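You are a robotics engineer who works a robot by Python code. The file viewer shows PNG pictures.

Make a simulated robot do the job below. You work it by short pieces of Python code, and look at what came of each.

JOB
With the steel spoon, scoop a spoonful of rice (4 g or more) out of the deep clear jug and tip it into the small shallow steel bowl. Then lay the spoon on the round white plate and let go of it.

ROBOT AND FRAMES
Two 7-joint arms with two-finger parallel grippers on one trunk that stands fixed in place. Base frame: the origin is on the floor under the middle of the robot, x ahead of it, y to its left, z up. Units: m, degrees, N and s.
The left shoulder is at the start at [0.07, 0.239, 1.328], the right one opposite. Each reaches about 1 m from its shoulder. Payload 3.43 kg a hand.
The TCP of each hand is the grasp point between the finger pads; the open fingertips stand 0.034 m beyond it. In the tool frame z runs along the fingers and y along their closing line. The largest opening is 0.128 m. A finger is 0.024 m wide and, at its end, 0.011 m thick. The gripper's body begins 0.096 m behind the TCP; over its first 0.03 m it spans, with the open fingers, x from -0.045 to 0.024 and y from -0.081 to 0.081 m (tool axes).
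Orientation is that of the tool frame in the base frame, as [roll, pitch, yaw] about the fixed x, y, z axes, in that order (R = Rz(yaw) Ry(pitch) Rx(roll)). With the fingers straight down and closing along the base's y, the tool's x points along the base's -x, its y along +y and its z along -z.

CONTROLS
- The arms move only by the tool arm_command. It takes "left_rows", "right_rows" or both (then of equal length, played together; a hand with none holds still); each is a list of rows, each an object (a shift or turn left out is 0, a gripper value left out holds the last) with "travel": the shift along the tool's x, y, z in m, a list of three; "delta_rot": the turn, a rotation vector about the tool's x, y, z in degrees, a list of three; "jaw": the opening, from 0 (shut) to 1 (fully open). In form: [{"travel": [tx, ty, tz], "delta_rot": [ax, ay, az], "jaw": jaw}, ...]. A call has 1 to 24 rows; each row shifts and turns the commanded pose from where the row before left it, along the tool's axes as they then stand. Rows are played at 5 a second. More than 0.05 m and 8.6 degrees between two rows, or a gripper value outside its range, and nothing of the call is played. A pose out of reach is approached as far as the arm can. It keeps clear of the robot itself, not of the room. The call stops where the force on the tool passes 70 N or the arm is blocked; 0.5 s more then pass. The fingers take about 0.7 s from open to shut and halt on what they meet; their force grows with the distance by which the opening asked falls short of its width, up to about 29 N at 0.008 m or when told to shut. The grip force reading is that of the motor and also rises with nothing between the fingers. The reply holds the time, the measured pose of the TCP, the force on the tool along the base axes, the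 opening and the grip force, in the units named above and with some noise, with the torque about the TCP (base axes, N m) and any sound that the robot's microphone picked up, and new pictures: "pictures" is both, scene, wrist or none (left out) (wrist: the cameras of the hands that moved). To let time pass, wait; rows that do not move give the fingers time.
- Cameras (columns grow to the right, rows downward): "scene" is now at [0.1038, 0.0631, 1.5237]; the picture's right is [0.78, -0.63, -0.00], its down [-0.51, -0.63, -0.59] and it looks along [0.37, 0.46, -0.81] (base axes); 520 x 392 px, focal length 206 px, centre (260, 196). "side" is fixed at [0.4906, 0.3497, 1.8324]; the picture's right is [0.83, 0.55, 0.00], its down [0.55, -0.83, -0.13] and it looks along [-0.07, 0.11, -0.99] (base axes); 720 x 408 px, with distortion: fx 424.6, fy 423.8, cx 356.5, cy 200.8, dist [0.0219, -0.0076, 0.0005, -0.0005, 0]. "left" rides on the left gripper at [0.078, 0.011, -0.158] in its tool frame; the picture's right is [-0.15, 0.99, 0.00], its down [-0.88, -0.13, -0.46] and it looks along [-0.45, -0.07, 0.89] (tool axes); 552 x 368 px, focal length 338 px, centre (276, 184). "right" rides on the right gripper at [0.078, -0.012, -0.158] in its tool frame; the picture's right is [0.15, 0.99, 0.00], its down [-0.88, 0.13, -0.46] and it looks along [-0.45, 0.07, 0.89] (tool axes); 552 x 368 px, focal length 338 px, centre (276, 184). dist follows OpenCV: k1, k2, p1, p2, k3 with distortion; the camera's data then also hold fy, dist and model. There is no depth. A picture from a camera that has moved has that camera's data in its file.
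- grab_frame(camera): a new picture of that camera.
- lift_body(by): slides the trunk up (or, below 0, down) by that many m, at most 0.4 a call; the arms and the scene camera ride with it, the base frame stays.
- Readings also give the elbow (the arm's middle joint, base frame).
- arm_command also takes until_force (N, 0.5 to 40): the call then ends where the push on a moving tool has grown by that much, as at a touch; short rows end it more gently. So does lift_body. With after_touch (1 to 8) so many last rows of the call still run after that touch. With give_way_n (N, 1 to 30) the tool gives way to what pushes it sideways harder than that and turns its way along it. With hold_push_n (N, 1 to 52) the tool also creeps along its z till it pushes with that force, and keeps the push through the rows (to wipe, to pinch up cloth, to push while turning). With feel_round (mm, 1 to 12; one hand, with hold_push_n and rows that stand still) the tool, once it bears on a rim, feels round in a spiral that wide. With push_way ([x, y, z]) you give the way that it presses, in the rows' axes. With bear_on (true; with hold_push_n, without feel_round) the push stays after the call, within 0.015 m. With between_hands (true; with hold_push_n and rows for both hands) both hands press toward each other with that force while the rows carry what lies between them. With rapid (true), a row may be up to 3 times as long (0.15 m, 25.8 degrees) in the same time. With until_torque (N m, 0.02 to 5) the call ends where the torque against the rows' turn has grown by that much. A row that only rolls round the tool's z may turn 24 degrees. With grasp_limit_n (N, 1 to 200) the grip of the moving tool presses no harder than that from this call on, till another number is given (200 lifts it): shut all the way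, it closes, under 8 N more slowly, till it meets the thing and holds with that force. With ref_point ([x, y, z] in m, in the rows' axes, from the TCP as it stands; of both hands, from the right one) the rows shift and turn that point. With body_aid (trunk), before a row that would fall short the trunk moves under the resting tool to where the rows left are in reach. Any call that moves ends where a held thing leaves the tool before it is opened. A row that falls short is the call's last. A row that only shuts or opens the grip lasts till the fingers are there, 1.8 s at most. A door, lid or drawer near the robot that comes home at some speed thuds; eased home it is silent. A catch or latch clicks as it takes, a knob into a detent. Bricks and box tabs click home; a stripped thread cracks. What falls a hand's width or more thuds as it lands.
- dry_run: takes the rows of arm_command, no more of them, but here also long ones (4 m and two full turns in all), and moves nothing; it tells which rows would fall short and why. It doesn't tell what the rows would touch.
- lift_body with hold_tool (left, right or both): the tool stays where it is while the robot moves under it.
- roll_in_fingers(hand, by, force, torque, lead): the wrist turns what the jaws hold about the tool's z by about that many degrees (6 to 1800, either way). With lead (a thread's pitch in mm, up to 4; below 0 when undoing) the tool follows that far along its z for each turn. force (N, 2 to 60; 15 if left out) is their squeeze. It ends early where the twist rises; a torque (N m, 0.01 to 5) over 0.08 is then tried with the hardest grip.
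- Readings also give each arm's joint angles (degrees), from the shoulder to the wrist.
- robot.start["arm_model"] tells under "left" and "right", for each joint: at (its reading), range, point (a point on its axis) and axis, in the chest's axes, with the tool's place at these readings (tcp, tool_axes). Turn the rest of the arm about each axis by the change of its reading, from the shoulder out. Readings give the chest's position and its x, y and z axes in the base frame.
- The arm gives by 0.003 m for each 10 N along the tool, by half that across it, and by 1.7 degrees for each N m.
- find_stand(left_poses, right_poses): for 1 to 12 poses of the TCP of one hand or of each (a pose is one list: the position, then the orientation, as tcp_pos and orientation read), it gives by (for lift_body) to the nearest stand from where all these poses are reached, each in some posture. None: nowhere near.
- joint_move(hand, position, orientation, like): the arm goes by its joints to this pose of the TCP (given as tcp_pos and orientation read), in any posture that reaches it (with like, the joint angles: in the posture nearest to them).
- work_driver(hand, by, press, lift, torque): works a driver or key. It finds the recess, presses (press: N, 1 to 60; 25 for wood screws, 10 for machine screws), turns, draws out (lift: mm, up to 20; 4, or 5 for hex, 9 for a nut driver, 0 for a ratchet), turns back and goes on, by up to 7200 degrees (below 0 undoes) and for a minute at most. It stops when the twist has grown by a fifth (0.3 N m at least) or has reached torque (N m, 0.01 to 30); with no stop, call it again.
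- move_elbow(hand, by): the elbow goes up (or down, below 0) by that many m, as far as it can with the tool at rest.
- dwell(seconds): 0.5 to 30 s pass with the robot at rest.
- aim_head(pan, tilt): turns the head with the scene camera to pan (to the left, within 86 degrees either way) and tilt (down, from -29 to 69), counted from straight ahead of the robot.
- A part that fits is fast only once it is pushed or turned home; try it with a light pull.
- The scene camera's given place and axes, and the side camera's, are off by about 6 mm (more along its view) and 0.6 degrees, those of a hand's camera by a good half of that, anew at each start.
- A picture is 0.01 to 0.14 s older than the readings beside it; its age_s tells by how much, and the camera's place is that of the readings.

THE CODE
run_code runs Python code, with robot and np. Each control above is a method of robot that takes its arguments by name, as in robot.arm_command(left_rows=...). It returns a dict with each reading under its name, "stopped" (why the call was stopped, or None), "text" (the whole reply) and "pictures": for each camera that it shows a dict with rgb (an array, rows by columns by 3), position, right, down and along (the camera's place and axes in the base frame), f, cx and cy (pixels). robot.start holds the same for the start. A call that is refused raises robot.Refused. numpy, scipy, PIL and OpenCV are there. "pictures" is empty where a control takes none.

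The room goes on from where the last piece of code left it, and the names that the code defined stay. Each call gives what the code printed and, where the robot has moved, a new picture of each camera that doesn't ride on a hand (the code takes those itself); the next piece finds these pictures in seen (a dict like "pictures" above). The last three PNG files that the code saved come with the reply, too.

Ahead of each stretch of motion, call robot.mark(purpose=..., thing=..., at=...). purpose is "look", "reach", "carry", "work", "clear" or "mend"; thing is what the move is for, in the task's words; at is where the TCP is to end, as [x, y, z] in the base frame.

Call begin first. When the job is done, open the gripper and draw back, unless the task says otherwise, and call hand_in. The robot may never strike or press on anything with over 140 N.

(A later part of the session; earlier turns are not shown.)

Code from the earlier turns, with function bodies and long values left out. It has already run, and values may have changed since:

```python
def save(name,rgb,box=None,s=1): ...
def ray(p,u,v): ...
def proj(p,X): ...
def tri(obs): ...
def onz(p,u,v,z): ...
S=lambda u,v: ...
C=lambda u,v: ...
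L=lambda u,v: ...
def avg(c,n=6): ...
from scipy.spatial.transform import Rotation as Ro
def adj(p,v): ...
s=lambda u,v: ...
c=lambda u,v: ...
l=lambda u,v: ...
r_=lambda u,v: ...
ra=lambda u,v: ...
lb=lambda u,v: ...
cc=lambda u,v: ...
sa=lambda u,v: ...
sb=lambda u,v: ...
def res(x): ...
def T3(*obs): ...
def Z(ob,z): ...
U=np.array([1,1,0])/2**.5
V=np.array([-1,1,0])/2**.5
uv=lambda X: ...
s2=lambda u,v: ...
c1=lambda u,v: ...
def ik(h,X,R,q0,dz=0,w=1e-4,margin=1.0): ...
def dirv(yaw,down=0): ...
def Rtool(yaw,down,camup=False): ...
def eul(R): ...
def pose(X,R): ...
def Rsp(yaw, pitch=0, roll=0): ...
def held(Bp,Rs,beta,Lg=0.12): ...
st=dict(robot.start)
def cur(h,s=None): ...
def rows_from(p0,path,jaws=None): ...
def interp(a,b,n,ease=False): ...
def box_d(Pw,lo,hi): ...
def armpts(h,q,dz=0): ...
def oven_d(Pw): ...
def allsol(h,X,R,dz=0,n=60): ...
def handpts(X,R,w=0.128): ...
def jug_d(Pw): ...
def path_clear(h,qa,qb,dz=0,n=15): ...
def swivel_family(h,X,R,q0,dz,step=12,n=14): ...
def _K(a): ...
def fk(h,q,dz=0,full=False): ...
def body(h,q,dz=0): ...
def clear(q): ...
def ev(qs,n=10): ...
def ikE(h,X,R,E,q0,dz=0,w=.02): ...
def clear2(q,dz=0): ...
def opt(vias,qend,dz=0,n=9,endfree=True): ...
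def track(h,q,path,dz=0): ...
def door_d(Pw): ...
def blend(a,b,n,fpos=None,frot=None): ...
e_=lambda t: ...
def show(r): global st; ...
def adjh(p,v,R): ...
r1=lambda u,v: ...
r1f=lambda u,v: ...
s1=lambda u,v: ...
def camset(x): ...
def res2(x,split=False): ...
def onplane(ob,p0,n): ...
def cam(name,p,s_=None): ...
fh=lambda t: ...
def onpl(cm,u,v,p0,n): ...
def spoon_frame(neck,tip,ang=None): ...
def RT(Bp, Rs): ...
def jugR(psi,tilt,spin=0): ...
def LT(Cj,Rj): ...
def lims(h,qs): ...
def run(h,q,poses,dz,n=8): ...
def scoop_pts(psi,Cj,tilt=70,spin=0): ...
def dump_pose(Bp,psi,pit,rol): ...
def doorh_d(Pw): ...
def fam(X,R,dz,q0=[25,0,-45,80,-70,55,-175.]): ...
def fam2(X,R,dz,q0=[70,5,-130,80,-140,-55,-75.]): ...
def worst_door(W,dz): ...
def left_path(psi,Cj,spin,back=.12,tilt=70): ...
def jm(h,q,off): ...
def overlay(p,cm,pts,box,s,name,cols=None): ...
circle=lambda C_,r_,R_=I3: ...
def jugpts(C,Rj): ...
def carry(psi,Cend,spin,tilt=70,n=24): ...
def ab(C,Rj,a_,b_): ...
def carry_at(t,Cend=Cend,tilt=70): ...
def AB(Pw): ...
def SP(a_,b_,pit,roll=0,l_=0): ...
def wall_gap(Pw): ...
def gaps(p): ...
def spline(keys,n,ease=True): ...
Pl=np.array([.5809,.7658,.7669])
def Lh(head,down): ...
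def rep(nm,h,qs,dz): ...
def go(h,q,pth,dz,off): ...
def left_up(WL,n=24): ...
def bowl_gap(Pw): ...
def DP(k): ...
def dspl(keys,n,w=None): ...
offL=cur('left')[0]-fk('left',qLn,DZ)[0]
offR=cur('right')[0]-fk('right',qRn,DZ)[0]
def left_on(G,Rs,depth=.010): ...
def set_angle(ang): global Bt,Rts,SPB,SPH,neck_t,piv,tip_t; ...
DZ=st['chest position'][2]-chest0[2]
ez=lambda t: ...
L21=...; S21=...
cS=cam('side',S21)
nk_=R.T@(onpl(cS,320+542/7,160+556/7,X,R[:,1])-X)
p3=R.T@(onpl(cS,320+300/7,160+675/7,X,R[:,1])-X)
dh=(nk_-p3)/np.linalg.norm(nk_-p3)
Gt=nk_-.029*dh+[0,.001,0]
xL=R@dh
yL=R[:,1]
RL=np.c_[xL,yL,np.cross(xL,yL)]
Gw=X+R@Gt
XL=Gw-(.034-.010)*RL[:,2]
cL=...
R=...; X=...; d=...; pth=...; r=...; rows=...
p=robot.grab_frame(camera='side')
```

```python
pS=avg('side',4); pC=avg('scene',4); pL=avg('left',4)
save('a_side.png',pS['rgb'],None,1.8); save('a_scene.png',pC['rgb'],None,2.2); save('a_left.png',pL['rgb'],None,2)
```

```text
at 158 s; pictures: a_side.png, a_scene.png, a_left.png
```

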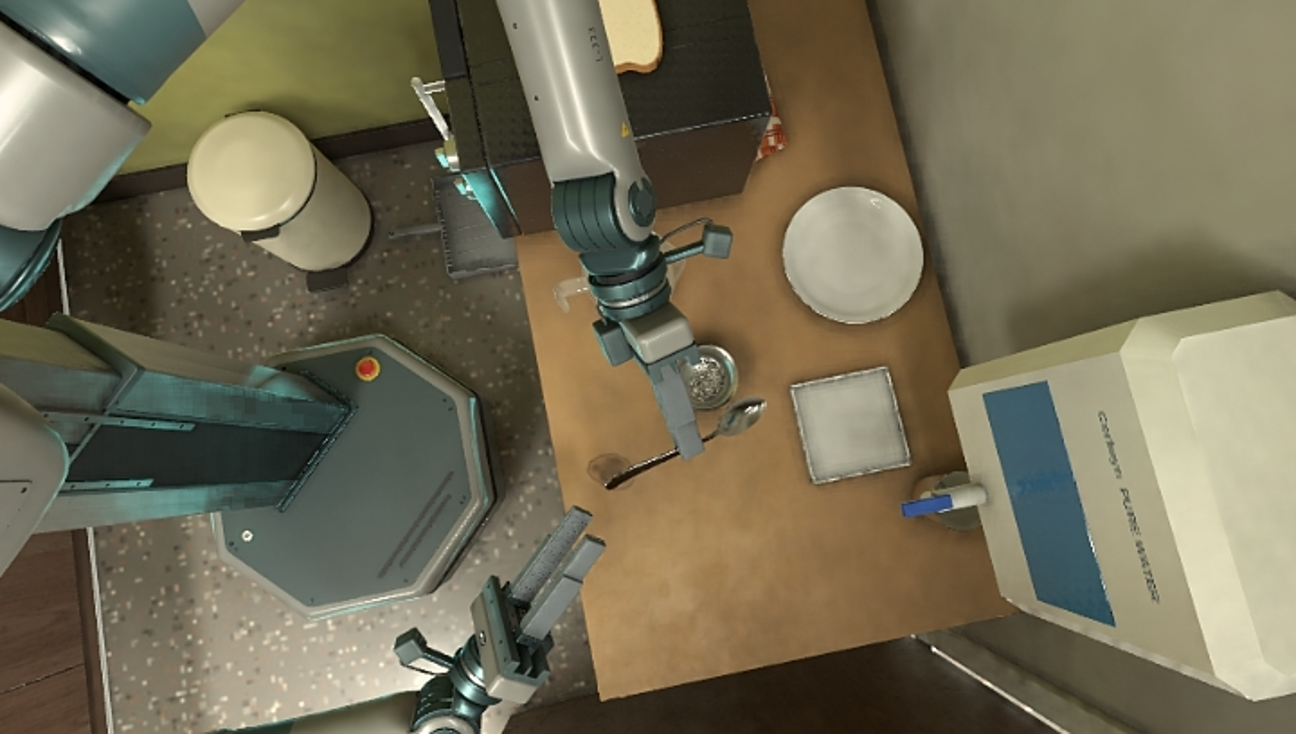

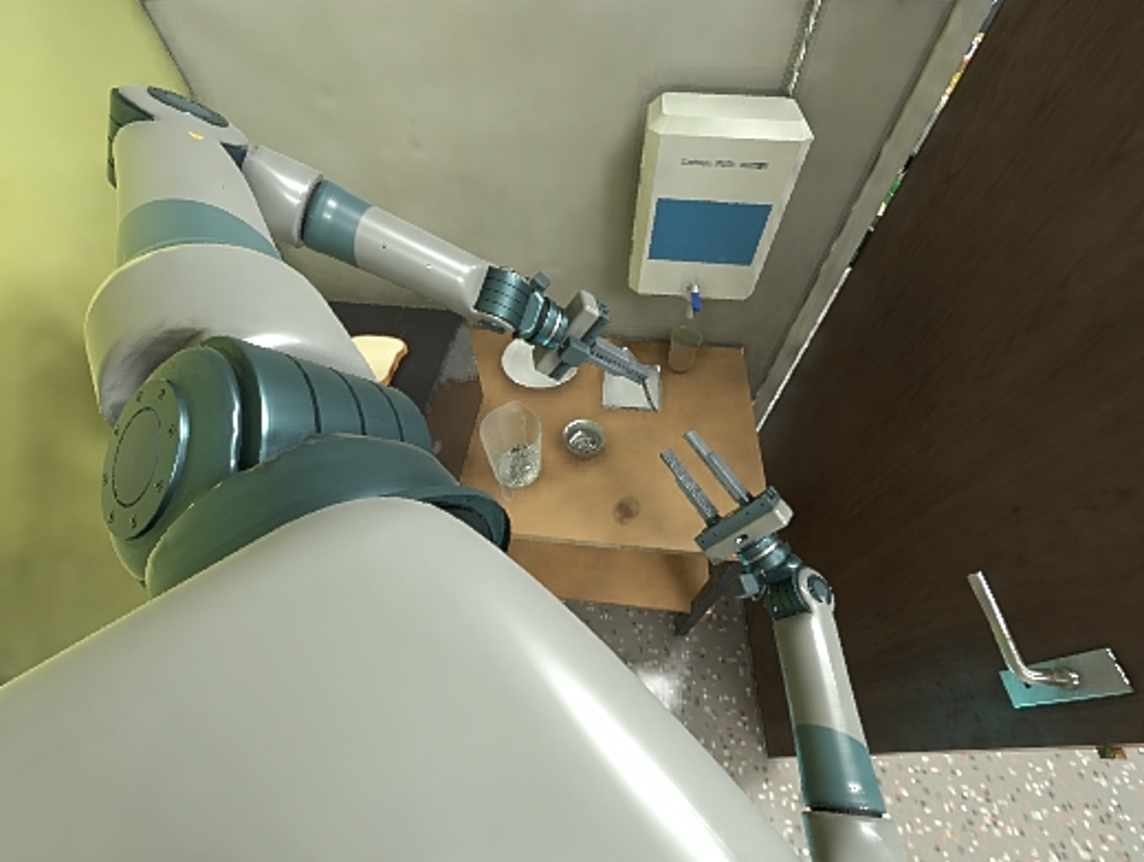

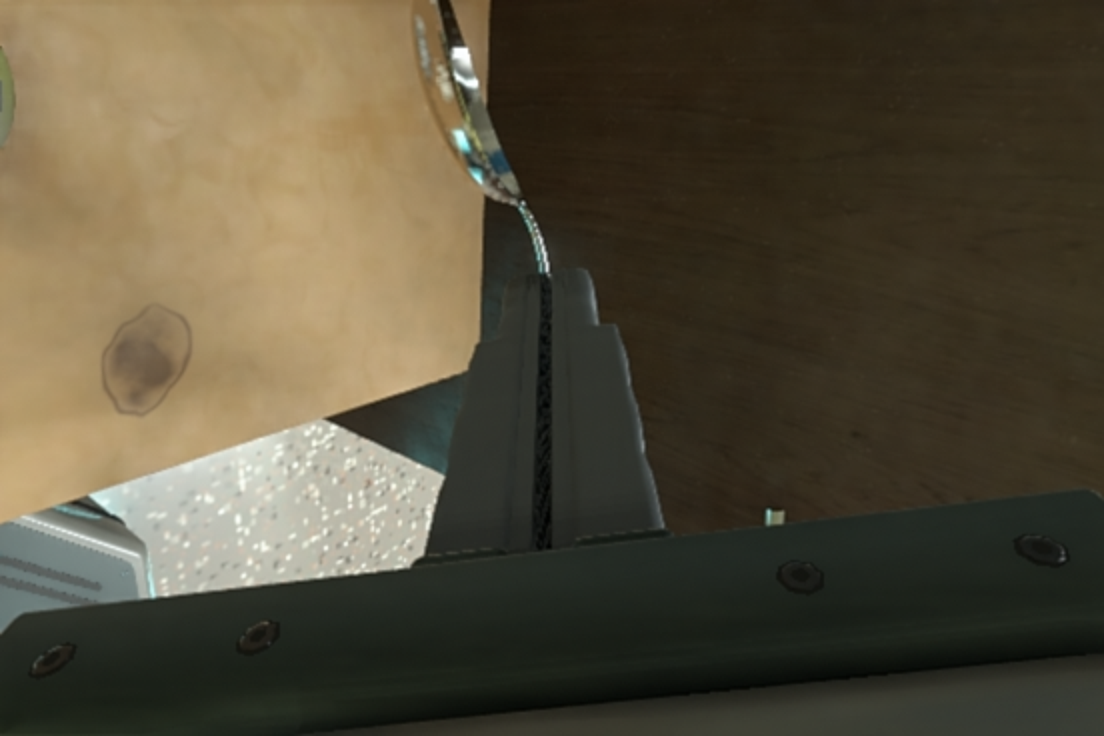

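```python
XL,RL=cur('left'); qL=np.array(st['left_joint angles'])
print(np.round(RL,3)); x,r=fk('left',qL,DZ); print('off',XL-x, np.degrees(Ro.from_matrix(r@RL.T).as_rotvec()))
G=np.array([0,0,.024])
def finalpose(head,down,zg=.775,shift=0.003,pitch=0):
    R=Lh(head,down)
    ax=np.cross(R[:,0],[0,0,1]); ax/=np.linalg.norm(ax)
    R=Ro.from_rotvec(np.radians(pitch)*ax).as_matrix()@R
    g=np.array([Pl[0],Pl[1],zg])-shift*R[:,0]
    return g-R@G,R
for head in [45,55,65,75,85]:
  for down in [47,55]:
    Xf,Rf=finalpose(head,down)
    for q0 in [[32,49,-52,53,19,-57,8],[0,60,-20,50,10,-50,0]]:
        q,ep,er=ik('left',Xf-offL,Rf,np.array(q0,float),DZ)
        print(head,down,np.round(q),'%.4f %.2f'%(ep,er),np.round(clear2(q,DZ)[1],3),'turn',np.round(np.degrees(Ro.from_matrix(Rf@RL.T).magnitude())),'E',np.round(body('left',q,DZ)[4][3],2))
```

```text
[[ 0.512  0.552  0.658]
 [ 0.855 -0.253 -0.453]
 [-0.084  0.795 -0.601]]
off [ 0.0028  0.0028 -0.0027] [ 0.1409 -0.2625  0.1032]
45 47 [ 26.  57. -58.  57.  16. -31.  -2.] 0.0000 0.00 [0.057 0.025 0.02  0.056 0.    0.211] turn 76.0 E [0.2  0.58 1.18]
45 47 [ 16.  51. -32.  57.  16. -34. -21.] 0.0000 0.00 [0.025 0.013 0.02  0.056 0.    0.199] turn 76.0 E [0.17 0.56 1.14]
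45 55 [ 30.  57. -59.  54.  38. -32. -23.] 0.0000 0.00 [0.071 0.039 0.02  0.092 0.    0.212] turn 77.0 E [0.21 0.58 1.19]
45 55 [ 19.  51. -31.  54.  32. -38. -38.] 0.0000 0.00 [0.038 0.028 0.02  0.092 0.    0.199] turn 77.0 E [0.19 0.56 1.15]
55 47 [ 27.  54. -55.  56.  16. -40.   1.] 0.0000 0.00 [0.051 0.042 0.042 0.066 0.    0.204] turn 86.0 E [0.21 0.57 1.17]
55 47 [ 17.  47. -29.  56.  10. -43. -15.] 0.0000 0.00 [0.021 0.027 0.042 0.066 0.    0.189] turn 86.0 E [0.19 0.54 1.13]
55 55 [ 30.  54. -55.  53.  33. -40. -14.] 0.0000 0.00 [0.066 0.053 0.041 0.094 0.    0.206] turn 87.0 E [0.22 0.57 1.18]
55 55 [ 21.  48. -28.  53.  25. -45. -28.] 0.0000 0.00 [0.036 0.041 0.041 0.094 0.    0.191] turn 87.0 E [0.2  0.55 1.14]
65 47 [ 29.  50. -54.  53.  16. -48.   6.] 0.0000 0.00 [0.056 0.06  0.057 0.068 0.    0.195] turn 96.0 E [0.23 0.55 1.16]
65 47 [ 21.  44. -27.  53.   6. -50.  -9.] 0.0000 0.00 [0.033 0.046 0.057 0.068 0.    0.179] turn 96.0 E [0.21 0.53 1.12]
65 55 [ 32.  51. -52.  50.  30. -47.  -8.] 0.0000 0.00 [0.067 0.068 0.057 0.093 0.    0.198] turn 97.0 E [0.24 0.56 1.17]
65 55 [ 24.  45. -26.  50.  19. -51. -20.] 0.0000 0.00 [0.045 0.055 0.057 0.093 0.    0.183] turn 97.0 E [0.22 0.53 1.13]
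75 47 [ 33.  46. -53.  47.  17. -54.   9.] 0.0000 0.00 [0.071 0.082 0.078 0.06  0.    0.186] turn 106.0 E [0.26 0.53 1.15]
75 47 [ 26.  40. -27.  47.   3. -56.  -3.] 0.0000 0.00 [0.056 0.075 0.078 0.06  0.    0.17 ] turn 106.0 E [0.24 0.51 1.12]
75 55 [ 34.  47. -50.  45.  28. -53.  -2.] 0.0000 0.00 [0.078 0.086 0.07  0.084 0.    0.189] turn 106.0 E [0.26 0.54 1.16]
75 55 [ 28.  41. -25.  45.  14. -56. -13.] 0.0000 0.00 [0.065 0.079 0.07  0.084 0.    0.175] turn 106.0 E [0.25 0.51 1.13]
85 47 [ 37.  41. -52.  38.  17. -58.  11.] 0.0000 0.00 [0.1   0.114 0.101 0.068 0.    0.175] turn 116.0 E [0.29 0.5  1.15]
85 47 [ 32.  36. -27.  38.   0. -59.   2.] 0.0000 0.00 [0.092 0.112 0.101 0.068 0.    0.162] turn 116.0 E [0.28 0.48 1.12]
85 55 [ 38.  43. -49.  36.  27. -57.   2.] 0.0000 0.00 [0.102 0.112 0.088 0.086 0.    0.179] turn 116.0 E [0.29 0.51 1.16]
85 55 [ 33.  38. -24.  36.  10. -59.  -7.] 0.0000 0.00 [0.095 0.11  0.088 0.086 0.    0.168] turn 116.0 E [0.28 0.49 1.13]
at 158 s; pictures: none, as the robot has not moved
```

```python
offL=XL-x
Xf,Rf=finalpose(75,48,pitch=2)
print(Xf,np.round(Rf,3))
Xa=Xf+np.array([0,0,0.05])
def spoonL(X,R):
    s=np.array([[-.097,.004,.024],[0,0,.024],[.029,-.002,.024],[.062,-.018,.024],[.062,-.009,.044],[.062,-.009,.004],[.092,-.014,.024]])
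    return X+s@R.T
for q0 in [[33,46,-53,47,17,-54,9],[15,45,-10,47,-5,-55,-15],[0,45,10,47,-15,-55,-20]]:
    qa,ep,er=ik('left',Xa-offL,Rf,np.array(q0,float),DZ); print(np.round(qa),ep,er)
    for t in np.linspace(0,1,11):
        q=qL+(qa-qL)*t; X,R=fk('left',q,DZ); X=X+offL
        sp=spoonL(X,R); H=handpts(X,R,0.002)
        print(' %.1f'%t,np.round(X,3),'dev %.3f'%np.linalg.norm(np.cross(X-XL,(Xa-XL)/np.linalg.norm(Xa-XL))),np.round(clear2(q,DZ)[1],3),'heater %.3f'%box_d(np.r_[sp,H],[.83,-.31,.95],[1.06,-.09,1.45]),'umax %.3f'%(np.r_[sp,H]@U).max(),'zmin %.3f'%sp[:,2].min())
# cartesian
pth=blend((XL,RL),(Xa,Rf),22,fpos=lambda t:e_(t),frot=lambda t:e_(t))
d=robot.dry_run(left_rows=rows_from((XL,RL),pth)); print(d['text'])
qs=go('left',qL,pth,DZ,offL)
for q in qs[::2]: print(np.round(q),np.round(clear2(q,DZ)[1],3))
```

```text
[0.5802 0.7494 0.7927] [[-0.965  0.215  0.148]
 [ 0.259  0.712  0.653]
 [ 0.035  0.669 -0.743]]
[ 34.  51. -53.  57.  21. -62.   6.] 1.729949474805835e-08 1.6728480657605037e-06
 0.0 [0.505 0.405 1.072] dev 0.000 [0.278 0.191 0.174 0.144 0.239 0.257] heater 0.102 umax 0.733 zmin 1.034
 0.1 [0.524 0.492 1.049] dev 0.029 [0.26  0.164 0.133 0.112 0.217 0.258] heater 0.084 umax 0.803 zmin 1.011
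 0.2 [0.53  0.571 1.023] dev 0.051 [0.236 0.135 0.089 0.091 0.191 0.256] heater 0.095 umax 0.852 zmin 0.984
 0.3 [0.526 0.638 0.992] dev 0.066 [0.207 0.105 0.046 0.081 0.162 0.254] heater 0.090 umax 0.882 zmin 0.952
 0.4 [0.519 0.689 0.958] dev 0.074 [0.176 0.076 0.014 0.074 0.128 0.25 ] heater 0.112 umax 0.900 zmin 0.917
 0.5 [0.513 0.724 0.921] dev 0.075 [0.145 0.051 0.    0.065 0.093 0.244] heater 0.145 umax 0.909 zmin 0.879
 0.6 [0.512 0.746 0.887] dev 0.071 [0.116 0.037 0.    0.062 0.06  0.237] heater 0.174 umax 0.920 zmin 0.844
 0.7 [0.517 0.755 0.858] dev 0.064 [0.091 0.033 0.    0.058 0.032 0.229] heater 0.195 umax 0.932 zmin 0.816
 0.8 [0.53  0.757 0.838] dev 0.051 [0.073 0.042 0.009 0.061 0.013 0.219] heater 0.170 umax 0.954 zmin 0.798
 0.9 [0.552 0.754 0.832] dev 0.030 [0.066 0.062 0.042 0.081 0.006 0.208] heater 0.124 umax 0.978 zmin 0.794
 1.0 [0.58  0.749 0.843] dev 0.000 [0.084 0.092 0.083 0.091 0.015 0.199] heater 0.072 umax 1.005 zmin 0.806
[ 22.  38. -10.  57.  -2. -65. -16.] 1.4652475141652243e-08 1.7241449940611745e-06
 0.0 [0.505 0.405 1.072] dev 0.000 [0.278 0.191 0.174 0.144 0.239 0.257] heater 0.102 umax 0.733 zmin 1.034
 0.1 [0.539 0.498 1.071] dev 0.054 [0.258 0.174 0.144 0.135 0.237 0.257] heater 0.068 umax 0.821 zmin 1.038
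 0.2 [0.556 0.588 1.067] dev 0.099 [0.232 0.154 0.112 0.14  0.233 0.255] heater 0.079 umax 0.888 zmin 1.039
 0.3 [0.559 0.668 1.056] dev 0.133 [0.2   0.132 0.08  0.147 0.222 0.251] heater 0.077 umax 0.934 zmin 1.030
 0.4 [0.553 0.734 1.037] dev 0.153 [0.164 0.107 0.048 0.145 0.202 0.245] heater 0.121 umax 0.966 zmin 1.010
 0.5 [0.544 0.782 1.008] dev 0.157 [0.128 0.08  0.027 0.139 0.174 0.236] heater 0.160 umax 0.982 zmin 0.979
 0.6 [0.536 0.811 0.972] dev 0.147 [0.092 0.056 0.011 0.128 0.138 0.225] heater 0.187 umax 0.987 zmin 0.940
 0.7 [0.534 0.82  0.932] dev 0.123 [0.059 0.037 0.    0.12  0.1   0.213] heater 0.202 umax 0.993 zmin 0.898
 0.8 [0.54  0.811 0.894] dev 0.089 [0.033 0.03  0.    0.105 0.063 0.198] heater 0.184 umax 1.004 zmin 0.858
 0.9 [0.556 0.787 0.863] dev 0.046 [0.025 0.037 0.03  0.1   0.033 0.182] heater 0.133 umax 1.007 zmin 0.826
 1.0 [0.58  0.749 0.843] dev 0.000 [0.045 0.078 0.083 0.091 0.015 0.166] heater 0.072 umax 1.005 zmin 0.806
[ 22.  32.   4.  57. -11. -65. -25.] 1.3096085186332908e-08 4.56381319372356e-06
 0.0 [0.505 0.405 1.072] dev 0.000 [0.278 0.191 0.174 0.144 0.239 0.257] heater 0.102 umax 0.733 zmin 1.034
 0.1 [0.545 0.5   1.081] dev 0.065 [0.257 0.178 0.149 0.146 0.247 0.257] heater 0.062 umax 0.828 zmin 1.051
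 0.2 [0.566 0.594 1.088] dev 0.122 [0.229 0.163 0.121 0.161 0.253 0.255] heater 0.075 umax 0.901 zmin 1.064
 0.3 [0.57  0.68  1.086] dev 0.166 [0.195 0.143 0.091 0.17  0.251 0.25 ] heater 0.078 umax 0.951 zmin 1.065
 0.4 [0.562 0.752 1.073] dev 0.193 [0.157 0.119 0.055 0.174 0.238 0.242] heater 0.127 umax 0.987 zmin 1.053
 0.5 [0.549 0.806 1.046] dev 0.202 [0.118 0.092 0.025 0.167 0.211 0.231] heater 0.173 umax 1.005 zmin 1.024
 0.6 [0.537 0.838 1.008] dev 0.191 [0.079 0.063 0.016 0.155 0.173 0.218] heater 0.206 umax 1.008 zmin 0.982
 0.7 [0.532 0.847 0.962] dev 0.162 [0.045 0.038 0.    0.143 0.128 0.203] heater 0.221 umax 1.013 zmin 0.932
 0.8 [0.537 0.834 0.915] dev 0.118 [0.017 0.023 0.    0.122 0.083 0.186] heater 0.192 umax 1.020 zmin 0.882
 0.9 [0.553 0.8   0.873] dev 0.062 [0.014 0.037 0.025 0.106 0.043 0.167] heater 0.138 umax 1.016 zmin 0.837
 1.0 [0.58  0.749 0.843] dev 0.000 [0.049 0.089 0.083 0.091 0.015 0.148] heater 0.072 umax 1.005 zmin 0.806
left hand would fall short: row 10, 11, 12, 13, 14, 15, 16, 17, 18, 19, 20, 21 (row 10: joint 1 at its end (1 is at the shoulder); short by 0.025 m and 6.0 degrees; another posture of the arm reaches the last pose; with body_aid the robot looks for a place from which the rows are in reach)
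  !! err 0.5224347844278249
[-53.  92.  17. 123.  33.  -8. -44.] [0.278 0.19  0.172 0.143 0.238 0.257]
[-63.  92.  26. 122.  17. -10. -26.] [0.273 0.181 0.163 0.13  0.227 0.257]
[-66.  94.  25. 121.  -4. -16.  -0.] [0.271 0.167 0.144 0.11  0.209 0.257]
[-66.  99.  19. 119. -17. -26.  23.] [0.277 0.152 0.117 0.086 0.185 0.254]
[-66. 115.   4. 115. -26. -40.  57.] [0.306 0.14  0.092 0.064 0.157 0.237]
[-66. 126.  -0. 109. -17. -47.  73.] [0.339 0.172 0.113 0.11  0.179 0.222]
[-66. 132.  -0. 102.  -4. -47.  80.] [0.361 0.204 0.133 0.156 0.2   0.213]
[-66. 136.  -0.  94.  11. -42.  83.] [0.381 0.236 0.157 0.205 0.222 0.206]
[-66. 138.  -0.  86.  26. -37.  81.] [0.393 0.265 0.181 0.243 0.245 0.202]
[-66. 140.  -0.  79.  41. -33.  75.] [0.395 0.288 0.202 0.272 0.268 0.199]
[-66. 140.  -0.  75.  50. -31.  70.] [0.396 0.302 0.216 0.29  0.282 0.199]
at 158 s; pictures: scene, side
```

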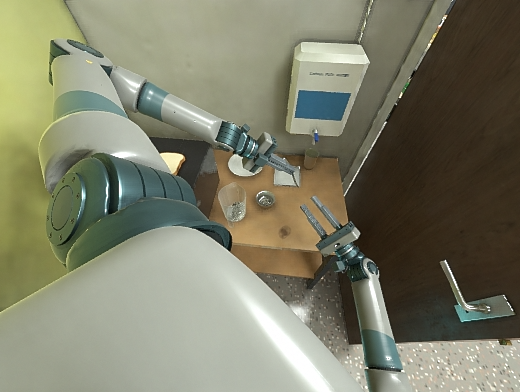

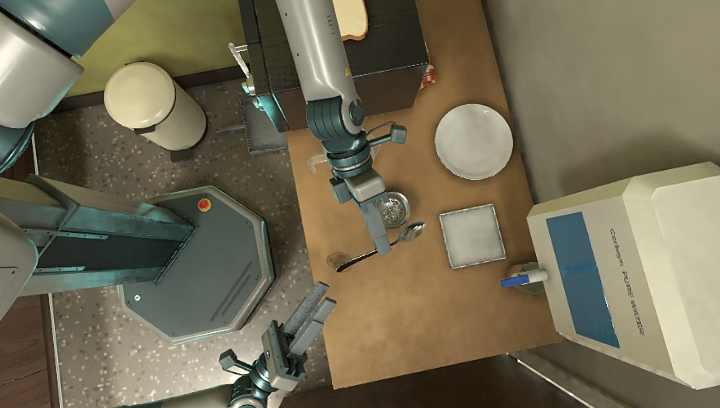

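```python
def evalq(qs):
    c=[];Xs=[]
    for q in qs:
        X,R=fk('left',q,DZ); X=X+offL; sp=spoonL(X,R); H=handpts(X,R,0.002)
        cc=clear2(q,DZ)[1]
        c.append(np.r_[cc[:4],box_d(np.r_[sp,H],[.83,-.31,.95],[1.06,-.09,1.45]),1.06-(np.r_[sp,H]@U).max()]); Xs.append(X)
    return np.min(c,0),np.array(Xs)
res=[]
for Xi in [[.55,.55,1.03],[.57,.62,1.03],[.58,.66,1.0],[.59,.70,.98],[.60,.68,.96],[.60,.62,1.0],[.61,.70,.93],[.59,.73,1.0]]:
  for head in [20,40,55,70]:
    Ri=Lh(head,45)
    for q0 in [[30,60,-55,80,25,-55,0],[30,70,-70,85,40,-40,0]]:
        qi,ep,er=ik('left',np.array(Xi)-offL,Ri,np.array(q0,float),DZ)
        if ep>1e-3: continue
        c1,Xs=evalq([qL+(qi-qL)*t for t in np.linspace(0,1,11)])
        pth=interp((np.array(Xi),Ri),(Xa,Rf),8)+interp((Xa,Rf),(Xf,Rf),2)
        qs=go('left',qi,pth,DZ,offL); c2,_=evalq(qs)
        L=np.linalg.norm(np.diff(Xs,axis=0),axis=1).sum()+np.linalg.norm(Xa-Xi)
        print(Xi,head,np.round(qi),np.round(c1,2),np.round(c2,2),'L %.3f'%L,np.round(qs[-1]))
```

```text
.66, 1.0] 20 [ 29.  81. -58.  98.  27. -34. -17.] [0.22 0.14 0.08 0.1  0.05 0.13] [0.08 0.09 0.06 0.07 0.06 0.06] L 0.458 [ 35.  45. -55.  44.  19. -54.   6.]
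[0.58, 0.66, 1.0] 20 [ 33.  81. -64.  98.  26. -34. -16.] [0.22 0.14 0.08 0.1  0.05 0.13] [0.08 0.09 0.06 0.07 0.06 0.06] L 0.459 [ 37.  46. -61.  44.  22. -54.   8.]
[0.58, 0.66, 1.0] 40 [ 29.  75. -55. 100.  23. -57.  -3.] [0.19 0.15 0.08 0.09 0.05 0.15] [0.08 0.09 0.08 0.07 0.06 0.06] L 0.465 [ 35.  45. -55.  44.  19. -54.   6.]
[0.58, 0.66, 1.0] 40 [ 38.  76. -65. 100.  23. -56.   0.] [0.2  0.15 0.08 0.09 0.04 0.15] [0.09 0.1  0.08 0.07 0.06 0.06] L 0.467 [ 38.  47. -65.  44.  24. -53.  10.]
[0.58, 0.66, 1.0] 55 [ 32.  70. -53.  99.  22. -73.   5.] [0.17 0.15 0.08 0.09 0.05 0.15] [0.08 0.09 0.08 0.07 0.06 0.06] L 0.478 [ 35.  45. -55.  44.  19. -54.   6.]
[0.58, 0.66, 1.0] 55 [ 41.  71. -65.  99.  24. -71.   9.] [0.18 0.15 0.08 0.08 0.05 0.15] [0.09 0.1  0.08 0.07 0.06 0.06] L 0.482 [ 38.  47. -66.  44.  25. -53.  11.]
[0.58, 0.66, 1.0] 70 [ 36.  64. -52.  94.  23. -86.  11.] [0.15 0.14 0.07 0.08 0.07 0.12] [0.08 0.09 0.08 0.07 0.07 0.06] L 0.506 [ 35.  45. -55.  44.  19. -54.   6.]
[0.58, 0.66, 1.0] 70 [ 45.  66. -65.  94.  26. -84.  16.] [0.16 0.14 0.07 0.07 0.06 0.12] [0.09 0.1  0.08 0.07 0.07 0.06] L 0.510 [ 39.  47. -68.  44.  26. -53.  11.]
[0.59, 0.7, 0.98] 20 [ 30.  79. -61.  88.  32. -28. -24.] [0.2  0.11 0.05 0.1  0.06 0.1 ] [0.08 0.09 0.04 0.07 0.07 0.06] L 0.469 [ 35.  45. -55.  44.  19. -54.   6.]
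[0.59, 0.7, 0.98] 20 [ 37.  80. -69.  88.  31. -27. -21.] [0.21 0.11 0.05 0.1  0.06 0.1 ] [0.09 0.1  0.04 0.07 0.07 0.06] L 0.470 [ 37.  47. -63.  44.  23. -53.   9.]
[0.59, 0.7, 0.98] 40 [ 30.  74. -55.  92.  24. -50.  -6.] [0.18 0.13 0.06 0.09 0.06 0.11] [0.08 0.09 0.07 0.07 0.07 0.06] L 0.474 [ 35.  45. -54.  44.  19. -54.   6.]
[0.59, 0.7, 0.98] 40 [ 35.  75. -62.  92.  24. -49.  -4.] [0.19 0.13 0.06 0.09 0.06 0.11] [0.08 0.09 0.07 0.07 0.07 0.06] L 0.476 [ 37.  46. -61.  44.  22. -54.   9.]
[0.59, 0.7, 0.98] 55 [ 32.  69. -53.  90.  23. -65.   2.] [0.16 0.13 0.06 0.09 0.07 0.11] [0.08 0.09 0.08 0.07 0.07 0.06] L 0.486 [ 35.  45. -55.  44.  19. -54.   6.]
[0.59, 0.7, 0.98] 55 [ 40.  70. -65.  90.  24. -64.   6.] [0.17 0.13 0.06 0.08 0.06 0.11] [0.09 0.1  0.08 0.07 0.07 0.06] L 0.490 [ 38.  47. -66.  44.  25. -53.  11.]
[0.59, 0.7, 0.98] 70 [ 36.  63. -52.  86.  23. -79.   8.] [0.14 0.13 0.05 0.09 0.07 0.09] [0.08 0.09 0.08 0.07 0.07 0.06] L 0.510 [ 35.  45. -55.  44.  19. -54.   6.]
[0.59, 0.7, 0.98] 70 [ 44.  65. -66.  86.  26. -76.  14.] [0.16 0.13 0.05 0.07 0.07 0.09] [0.09 0.1  0.08 0.07 0.07 0.06] L 0.515 [ 39.  47. -68.  44.  26. -53.  11.]
[0.6, 0.68, 0.96] 20 [ 30.  76. -61.  88.  28. -29. -21.] [0.18 0.11 0.05 0.09 0.05 0.11] [0.08 0.09 0.05 0.07 0.06 0.06] L 0.457 [ 35.  45. -55.  44.  19. -54.   6.]
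[0.6, 0.68, 0.96] 20 [ 36.  76. -69.  88.  26. -29. -17.] [0.19 0.11 0.05 0.08 0.05 0.11] [0.09 0.1  0.05 0.07 0.06 0.06] L 0.458 [ 37.  46. -63.  44.  23. -53.   9.]
[0.6, 0.68, 0.96] 40 [ 30.  70. -55.  91.  22. -52.  -5.] [0.16 0.12 0.05 0.08 0.05 0.12] [0.08 0.09 0.08 0.07 0.06 0.06] L 0.466 [ 34.  45. -54.  44.  19. -54.   6.]
[0.6, 0.68, 0.96] 40 [ 36.  72. -64.  91.  22. -51.  -2.] [0.17 0.12 0.05 0.08 0.05 0.12] [0.09 0.09 0.08 0.07 0.06 0.06] L 0.468 [ 37.  46. -62.  44.  23. -53.   9.]
[0.6, 0.68, 0.96] 55 [ 32.  65. -54.  89.  21. -66.   3.] [0.14 0.12 0.05 0.08 0.05 0.12] [0.08 0.09 0.08 0.07 0.07 0.06] L 0.483 [ 35.  45. -54.  44.  19. -54.   6.]
[0.6, 0.68, 0.96] 55 [ 40.  67. -66.  89.  22. -65.   8.] [0.16 0.12 0.05 0.07 0.05 0.12] [0.09 0.1  0.08 0.07 0.07 0.06] L 0.487 [ 39.  47. -66.  44.  25. -53.  11.]
[0.6, 0.68, 0.96] 70 [ 36.  60. -53.  84.  20. -79.   9.] [0.12 0.11 0.04 0.07 0.05 0.1 ] [0.08 0.09 0.08 0.07 0.05 0.06] L 0.514 [ 35.  45. -55.  44.  19. -54.   6.]
[0.6, 0.68, 0.96] 70 [ 44.  62. -67.  84.  25. -77.  15.] [0.14 0.11 0.04 0.06 0.05 0.1 ] [0.09 0.1  0.08 0.07 0.05 0.06] L 0.518 [ 39.  47. -68.  44.  26. -53.  11.]
[0.6, 0.62, 1.0] 20 [ 30.  77. -57. 100.  26. -41. -17.] [0.2  0.15 0.1  0.1  0.01 0.15] [0.08 0.09 0.08 0.07 0.02 0.06] L 0.460 [ 34.  45. -54.  44.  19. -54.   6.]
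[0.6, 0.62, 1.0] 20 [ 35.  78. -63. 100.  25. -41. -16.] [0.2  0.15 0.1  0.1  0.01 0.15] [0.08 0.09 0.08 0.07 0.02 0.06] L 0.460 [ 36.  46. -60.  44.  22. -54.   8.]
[0.6, 0.62, 1.0] 40 [ 32.  71. -54. 102.  21. -63.  -3.] [0.17 0.15 0.09 0.09 0.01 0.16] [0.08 0.09 0.08 0.07 0.02 0.06] L 0.476 [ 34.  45. -54.  44.  19. -54.   6.]
[0.6, 0.62, 1.0] 40 [ 40.  72. -65. 102.  22. -62.   1.] [0.18 0.15 0.09 0.08 0.01 0.16] [0.09 0.1  0.08 0.07 0.02 0.06] L 0.478 [ 38.  47. -65.  44.  24. -53.  10.]
[0.6, 0.62, 1.0] 55 [ 35.  65. -53.  99.  21. -78.   4.] [0.15 0.14 0.08 0.08 0.01 0.16] [0.08 0.09 0.08 0.07 0.03 0.06] L 0.501 [ 35.  45. -54.  44.  19. -54.   6.]
[0.6, 0.62, 1.0] 55 [ 43.  67. -66.  99.  23. -76.   9.] [0.17 0.15 0.08 0.07 0.01 0.16] [0.09 0.1  0.08 0.07 0.03 0.06] L 0.504 [ 39.  47. -67.  44.  25. -53.  11.]
[0.6, 0.62, 1.0] 70 [ 38.  59. -53.  94.  21. -91.  11.] [0.13 0.13 0.07 0.07 0.02 0.14] [0.08 0.09 0.08 0.07 0.04 0.06] L 0.542 [ 35.  45. -55.  44.  19. -54.   6.]
[0.6, 0.62, 1.0] 70 [ 47.  62. -66.  94.  25. -88.  17.] [0.15 0.14 0.07 0.06 0.02 0.14] [0.09 0.1  0.08 0.07 0.04 0.06] L 0.543 [ 39.  47. -69.  44.  26. -53.  11.]
[0.61, 0.7, 0.93] 20 [ 32.  72. -64.  79.  30. -24. -24.] [0.16 0.08 0.03 0.08 0.06 0.09] [0.08 0.09 0.04 0.07 0.07 0.06] L 0.462 [ 35.  45. -55.  44.  19. -54.   6.]
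[0.61, 0.7, 0.93] 20 [ 37.  73. -71.  79.  28. -23. -20.] [0.17 0.08 0.03 0.07 0.06 0.09] [0.09 0.09 0.04 0.07 0.07 0.06] L 0.463 [ 37.  46. -63.  44.  23. -53.   9.]
[0.61, 0.7, 0.93] 40 [ 30.  67. -56.  83.  21. -46.  -7.] [0.14 0.1  0.03 0.07 0.06 0.1 ] [0.08 0.09 0.08 0.07 0.07 0.06] L 0.472 [ 34.  45. -54.  44.  19. -54.   6.]
[0.61, 0.7, 0.93] 40 [ 37.  69. -67.  83.  21. -45.  -2.] [0.15 0.09 0.03 0.06 0.06 0.1 ] [0.09 0.1  0.08 0.07 0.07 0.06] L 0.474 [ 38.  47. -65.  44.  24. -53.  10.]
[0.61, 0.7, 0.93] 55 [ 32.  63. -54.  81.  20. -61.   1.] [0.12 0.1  0.03 0.07 0.07 0.1 ] [0.08 0.09 0.08 0.07 0.07 0.06] L 0.490 [ 35.  45. -54.  44.  19. -54.   6.]
[0.61, 0.7, 0.93] 55 [ 40.  65. -67.  81.  22. -59.   7.] [0.14 0.1  0.03 0.06 0.07 0.1 ] [0.09 0.1  0.08 0.07 0.07 0.06] L 0.493 [ 39.  47. -67.  44.  25. -53.  11.]
[0.61, 0.7, 0.93] 70 [ 36.  57. -54.  76.  19. -73.   8.] [0.11 0.09 0.02 0.07 0.05 0.07] [0.08 0.09 0.08 0.07 0.05 0.06] L 0.522 [ 35.  45. -55.  44.  19. -54.   6.]
[0.61, 0.7, 0.93] 70 [ 44.  59. -68.  76.  24. -71.  14.] [0.12 0.09 0.02 0.05 0.05 0.07] [0.09 0.1  0.08 0.07 0.05 0.06] L 0.526 [ 39.  47. -69.  44.  26. -53.  11.]
[0.59, 0.73, 1.0] 20 [ 32.  81. -61.  85.  41. -25. -33.] [0.22 0.12 0.06 0.11 0.07 0.08] [0.08 0.09 0.03 0.07 0.07 0.06] L 0.504 [ 35.  45. -55.  44.  19. -54.   6.]
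[0.59, 0.73, 1.0] 20 [ 39.  81. -70.  85.  40. -24. -30.] [0.22 0.12 0.06 0.11 0.07 0.08] [0.09 0.1  0.03 0.07 0.07 0.06] L 0.504 [ 37.  47. -63.  44.  23. -53.   9.]
[0.59, 0.73, 1.0] 40 [ 31.  76. -55.  89.  28. -47. -11.] [0.2  0.14 0.07 0.11 0.06 0.09] [0.08 0.09 0.06 0.07 0.07 0.06] L 0.506 [ 35.  45. -55.  44.  19. -54.   6.]
[0.59, 0.73, 1.0] 40 [ 39.  77. -65.  89.  28. -46.  -7.] [0.21 0.14 0.06 0.1  0.06 0.09] [0.09 0.1  0.06 0.07 0.07 0.06] L 0.508 [ 38.  47. -65.  44.  24. -53.  10.]
[0.59, 0.73, 1.0] 55 [ 33.  71. -53.  88.  26. -63.  -2.] [0.18 0.14 0.07 0.11 0.06 0.09] [0.08 0.09 0.08 0.07 0.07 0.06] L 0.514 [ 35.  45. -55.  44.  19. -54.   6.]
[0.59, 0.73, 1.0] 55 [ 42.  73. -65.  88.  27. -61.   2.] [0.19 0.14 0.06 0.1  0.06 0.09] [0.09 0.1  0.08 0.07 0.07 0.06] L 0.518 [ 39.  47. -66.  44.  25. -53.  11.]
[0.59, 0.73, 1.0] 70 [ 37.  65. -52.  84.  25. -76.   5.] [0.16 0.14 0.06 0.1  0.07 0.07] [0.08 0.09 0.08 0.07 0.07 0.06] L 0.533 [ 35.  45. -55.  44.  19. -54.   6.]
[0.59, 0.73, 1.0] 70 [ 46.  67. -65.  84.  28. -74.  10.] [0.17 0.13 0.05 0.09 0.07 0.07] [0.09 0.1  0.08 0.07 0.07 0.06] L 0.539 [ 39.  47. -68.  44.  26. -53.  11.]
at 158 s; pictures: none, as the robot has not moved
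```

```python
Xi=np.array([.56,.63,1.015]); Ri=Lh(32,44)
qi,ep,er=ik('left',Xi-offL,Ri,np.array([30,70,-62,100,25,-50,0.]),DZ); print(np.round(qi),ep,er)
for t in np.linspace(0,1,11):
    q=qL+(qi-qL)*t; X,R=fk('left',q,DZ); c,_=evalq([q]); print('%.1f'%t,np.round(X+offL,3),np.round(R[:,2],2),np.round(c,3),np.round(body('left',q,DZ)[4][3],2))
pth=interp((Xi,Ri),(Xa,Rf),8)+interp((Xa,Rf),(Xf,Rf),2)
qs=go('left',qi,pth,DZ,offL)
for q in qs: print(np.round(q),np.round(evalq([q])[0],3))
# check the oven box and the plate against the side picture
cS=cam('side',pS)
def uv(u,v,z): return u*U+v*V+np.array([0,0,z])
ov=[uv(u,.254,z) for u in np.linspace(.455,.82,15) for z in (.76,1.02)]
overlay(pS,cS,[ov,circle(Pl,.101),spoonL(XL,RL),spoonL(Xf,Rf)],(260,20,560,300),3.5,'a_ov.png')
```

```text
[ 31.  80. -60. 108.  19. -53.  -1.] 1.022484907563253e-08 2.8105237724238335e-06
0.0 [0.505 0.405 1.072] [ 0.66 -0.45 -0.6 ] [0.278 0.191 0.174 0.144 0.102 0.327] [0.11 0.67 1.4 ]
0.1 [0.511 0.438 1.062] [ 0.68 -0.36 -0.64] [0.274 0.185 0.159 0.128 0.094 0.301] [0.1  0.67 1.39]
0.2 [0.516 0.469 1.052] [ 0.7  -0.26 -0.67] [0.269 0.18  0.147 0.114 0.092 0.28 ] [0.1  0.67 1.39]
0.3 [0.52  0.498 1.042] [ 0.71 -0.17 -0.69] [0.262 0.174 0.137 0.104 0.099 0.262] [0.09 0.67 1.38]
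0.4 [0.523 0.524 1.033] [ 0.7  -0.08 -0.71] [0.254 0.17  0.123 0.096 0.095 0.247] [0.09 0.67 1.37]
0.5 [0.527 0.547 1.025] [ 0.7   0.   -0.72] [0.246 0.166 0.112 0.092 0.092 0.235] [0.09 0.67 1.36]
0.6 [0.531 0.567 1.019] [ 0.68  0.08 -0.72] [0.238 0.164 0.103 0.09  0.093 0.225] [0.1  0.67 1.35]
0.7 [0.537 0.585 1.013] [ 0.67  0.16 -0.73] [0.231 0.162 0.098 0.092 0.075 0.216] [0.1  0.66 1.35]
0.8 [0.543 0.601 1.011] [ 0.65  0.23 -0.72] [0.224 0.163 0.097 0.096 0.055 0.204] [0.11 0.66 1.34]
0.9 [0.551 0.616 1.011] [ 0.63  0.31 -0.71] [0.22  0.166 0.098 0.103 0.041 0.192] [0.12 0.66 1.33]
1.0 [0.56  0.63  1.015] [ 0.61  0.38 -0.69] [0.217 0.17  0.104 0.114 0.04  0.18 ] [0.13 0.66 1.33]
[ 31.  77. -60. 104.  19. -55.   2.] [0.199 0.158 0.092 0.104 0.049 0.172]
[ 31.  74. -60. 100.  19. -58.   4.] [0.18  0.145 0.084 0.095 0.059 0.161]
[ 31.  71. -60.  95.  20. -60.   6.] [0.161 0.133 0.082 0.088 0.072 0.149]
[ 31.  68. -60.  89.  20. -61.   7.] [0.143 0.121 0.085 0.088 0.09  0.136]
[ 32.  65. -60.  83.  21. -62.   8.] [0.124 0.111 0.081 0.087 0.108 0.115]
[ 33.  61. -59.  75.  22. -63.   9.] [0.108 0.103 0.08  0.089 0.1   0.094]
[ 34.  57. -59.  67.  23. -62.   9.] [0.096 0.098 0.081 0.095 0.087 0.075]
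[ 36.  52. -59.  57.  23. -61.   8.] [0.091 0.097 0.083 0.091 0.072 0.055]
[ 36.  49. -59.  51.  22. -58.   8.] [0.085 0.093 0.083 0.075 0.072 0.055]
[ 36.  46. -59.  44.  21. -54.   8.] [0.083 0.093 0.083 0.066 0.072 0.055]
at 158 s; pictures: a_ov.png
```

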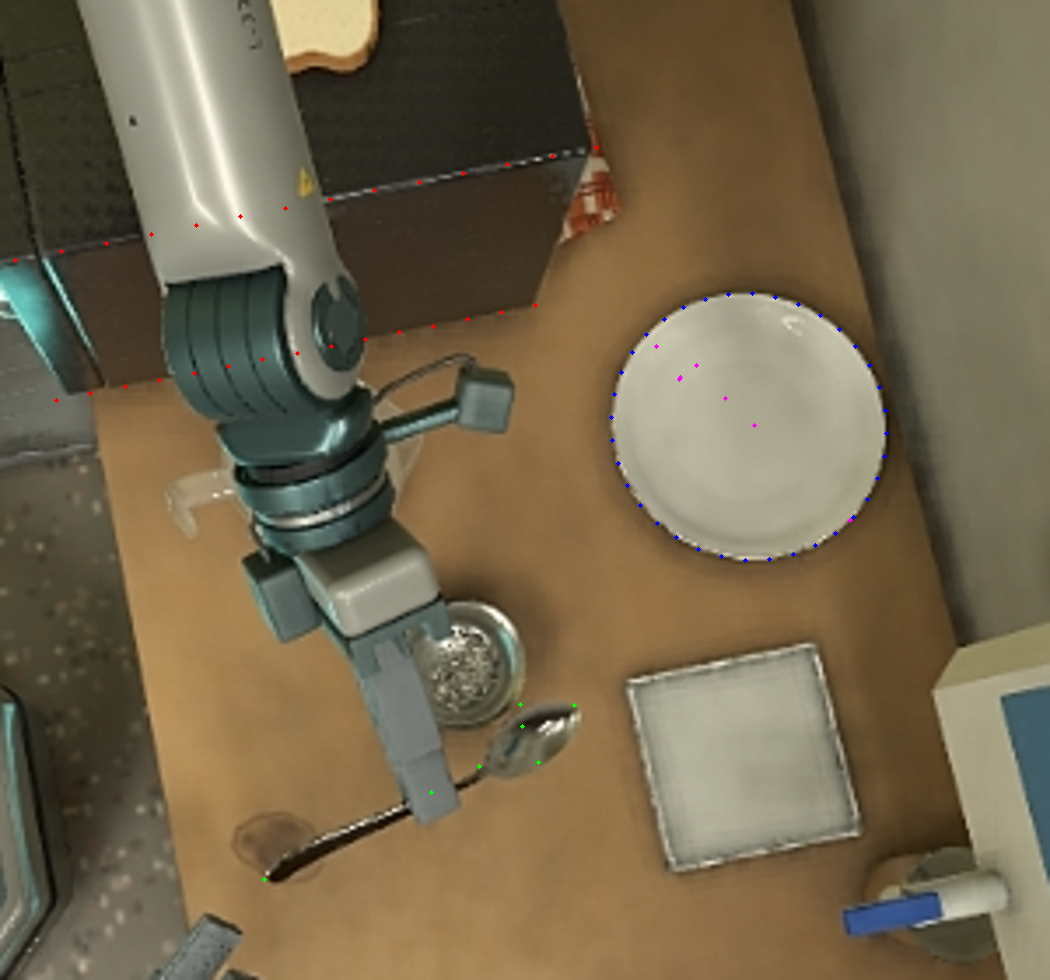

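```python
Xa=Xf+np.array([0,0,0.028])
robot.mark(purpose='carry',thing='steel spoon to the round white plate',at=[float(v) for v in Xf])
ok=jm('left',qi,offL)
if ok:
    X0,R0=cur('left'); q0=np.array(st['left_joint angles'])
    DZn=DZ+st['chest position'][2]-1.4077
    n=13
    def fp(t): return e_(t)
    pth=[]
    for (X,R),t in zip(blend((X0,R0),(Xa,Rf),n,fpos=e_,frot=lambda t:e_(min(1,t*1.12))),np.arange(1,n+1)/n):
        s=e_(t); X=X.copy(); X[:2]=X0[:2]+(Xa[:2]-X0[:2])*(1-(1-s)**1.4); pth.append((X,R))
    qs=go('left',q0,pth,DZn,offL); DZ=DZn; c,_=evalq(qs); print(np.round(qs[-1]),np.round(c,3))
    if c[0]>.05 and c[1]>.05 and c[2]>.05 and c[3]>.04:
        r=robot.arm_command(left_rows=rows_from((X0,R0),pth),pictures='wrist'); show(r)
        save('a_left.png',r['pictures']['left']['rgb'],None,2)
```

```text
refused [ 31.  80. -60. 108.  19. -53.  -1.] it found no way there; nothing moved
at 158 s; pictures: scene, side
```

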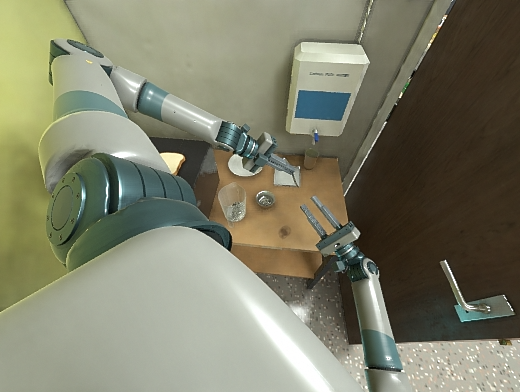

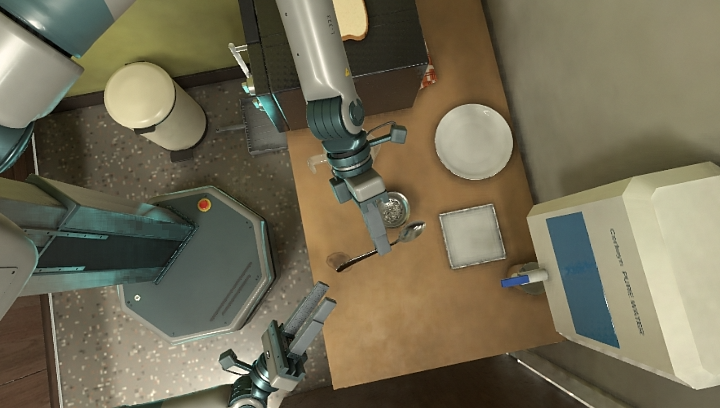

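```python
def downpath(X0,R0,n=13):
    pth=[]
    for (X,R),t in zip(blend((X0,R0),(Xa,Rf),n,fpos=e_,frot=lambda t:e_(min(1,t*1.12))),np.arange(1,n+1)/n):
        s=e_(t); X=X.copy(); X[:2]=X0[:2]+(Xa[:2]-X0[:2])*(1-(1-s)**1.4); pth.append((X,R))
    return pth
cands=[]
for Xi,head,dn,q0 in [([.54,.60,1.06],20,42,[20,78,-45,110,20,-45,-10]),([.53,.55,1.06],5,41,[10,80,-40,115,20,-35,-15]),([.52,.50,1.06],-10,40,[0,80,-30,118,15,-25,-15]),([.515,.46,1.065],-20,39,[-10,80,-25,120,15,-15,-20])]:
    Xi=np.array(Xi); Ri=Lh(head,dn)
    qi,ep,er=ik('left',Xi-offL,Ri,np.array(q0,float),DZ)
    c1,Xs=evalq([qL+(qi-qL)*t for t in np.linspace(0,1,11)])
    qs=go('left',qi,downpath(Xi,Ri,18),DZ,offL); c2,_=evalq(qs)
    print(Xi,head,np.round(qi),np.round(c1,3),np.round(c2,3),np.round(qs[-1]),lims('left',qs),np.round(body('left',qi,DZ)[4][3],2))
    cands.append(qi)
```

```text
[0.54 0.6  1.06] 20 [ 17.  88. -47. 117.  18. -45.  -4.] [0.262 0.189 0.129 0.113 0.059 0.204] [0.073 0.083 0.075 0.077 0.048 0.055] [ 31.  47. -46.  52.  16. -60.   3.] [ 83.  59. 100.  28. 145.  50. 168.] [0.1  0.67 1.38]
[0.53 0.55 1.06] 5 [  8.  91. -43. 120.  12. -34.  -7.] [0.275 0.184 0.134 0.114 0.088 0.23 ] [0.067 0.077 0.071 0.075 0.045 0.055] [ 30.  46. -41.  52.  14. -61.   0.] [ 74.  57. 105.  24. 147.  50. 165.] [0.1  0.67 1.39]
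[0.52 0.5  1.06] -10 [ -2.  92. -35. 121.   8. -22. -12.] [0.278 0.178 0.141 0.117 0.092 0.258] [0.057 0.068 0.068 0.064 0.046 0.055] [ 28.  44. -34.  52.  10. -61.  -3.] [ 64.  55. 112.  23. 148.  50. 160.] [0.1  0.67 1.4 ]
[0.515 0.46  1.065] -20 [-11.  92. -26. 122.  13. -16. -23.] [0.278 0.183 0.153 0.127 0.089 0.283] [0.048 0.06  0.07  0.059 0.041 0.055] [ 26.  43. -28.  52.   7. -61.  -6.] [ 56.  56. 119.  22. 149.  49. 150.] [0.1  0.67 1.4 ]
at 158 s; pictures: none, as the robot has not moved
```

```python
def carry_down():
    global DZ
    X0,R0=cur('left'); q0=np.array(st['left_joint angles'])
    DZ=0.0804+st['chest position'][2]-1.4077
    pth=downpath(X0,R0,16)
    qs=go('left',q0,pth,DZ,offL); c,_=evalq(qs); print(np.round(qs[-1]),np.round(c,3))
    d=robot.dry_run(left_rows=rows_from((X0,R0),pth)); print(d['text'])
    if c[0]>.05 and c[1]>.05 and c[2]>.05 and c[3]>.04 and 'would fall short' not in d['text']:
        r=robot.arm_command(left_rows=rows_from((X0,R0),pth),pictures='wrist'); show(r)
        save('a_left.png',r['pictures']['left']['rgb'],None,2)
robot.mark(purpose='carry',thing='steel spoon to the round white plate',at=[float(v) for v in Xf])
for Xi,head,dn,q0 in [([.54,.60,1.06],20,42,[25,85,-55,115,20,-45,-5]),([.53,.55,1.06],5,41,[18,88,-52,118,14,-35,-8]),([.52,.50,1.06],-10,40,[8,90,-45,120,10,-22,-12])]:
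    Xi=np.array(Xi); Ri=Lh(head,dn)
    qi,ep,er=ik('left',Xi-offL,Ri,np.array(q0,float),DZ)
    c1,Xs=evalq([qL+(qi-qL)*t for t in np.linspace(0,1,11)]); print(np.round(qi),np.round(c1,3))
    if c1.min()<.05: continue
    if jm('left',qi,offL):
        carry_down(); break
```

```text
[ 24.  88. -55. 117.  18. -45.  -3.] [0.263 0.188 0.129 0.112 0.059 0.204]
refused [ 24.  88. -55. 117.  18. -45.  -3.] it found no way there; nothing moved
[ 18.  91. -52. 120.  12. -34.  -7.] [0.274 0.184 0.134 0.114 0.088 0.23 ]
refused [ 18.  91. -52. 120.  12. -34.  -7.] it found no way there; nothing moved
[  8.  92. -45. 121.  10. -23. -14.] [0.278 0.178 0.141 0.118 0.093 0.258]
time_s: 162.1
left_tcp_pos: [0.5216, 0.4991, 1.0605]
left_orientation: [130.3, 0.3, 80.0]
left_ft_force: [-0.6, -0.2, 0.7]
left_ft_torque: [0.01, 0.02, 0.03]
left_gripper_width: 0.0016
left_grasp_force: 28.6
left_joint angles: [-1.6, 92.1, -35.4, 121.0, 8.9, -22.2, -12.6]
left_elbow: [0.0941, 0.6694, 1.4051]
right_tcp_pos: [0.4816, 0.2367, 1.0235]
right_orientation: [71.3, -33.2, -172.4]
right_ft_force: [0.5, 0.8, -0.1]
right_ft_torque: [-0.03, 0.0, -0.02]
right_gripper_width: 0.0388
right_grasp_force: 0.0
right_joint angles: [18.7, 1.5, -48.5, 75.6, 130.8, -44.6, 13.6]
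right_elbow: [0.2258, -0.2275, 1.0093]
trunk travel left (down, up): [-0.888, 0.052]
chest position: [0.0034, 0.0033, 1.4084]
chest axes: [[1.0, 0.0, -0.0025], [0.0, 1.0, -0.0023], [0.0025, 0.0023, 1.0]]
head pan, tilt: [51.0, 53.7]
[ 28.  44. -34.  52.  10. -61.  -3.] [0.057 0.069 0.07  0.064 0.045 0.055]
every row is in reach
Traceback (most recent call last):
  File "code88", line 18, in <module>
    carry_down(); break
    ~~~~~~~~~~^^
  File "code88", line 9, in carry_down
    r=robot.arm_command(left_rows=rows_from((X0,R0),pth),pictures='wrist'); show(r)
Refused: row 7 steps farther than a row can; nothing moved
at 162 s; pictures: scene, side
```

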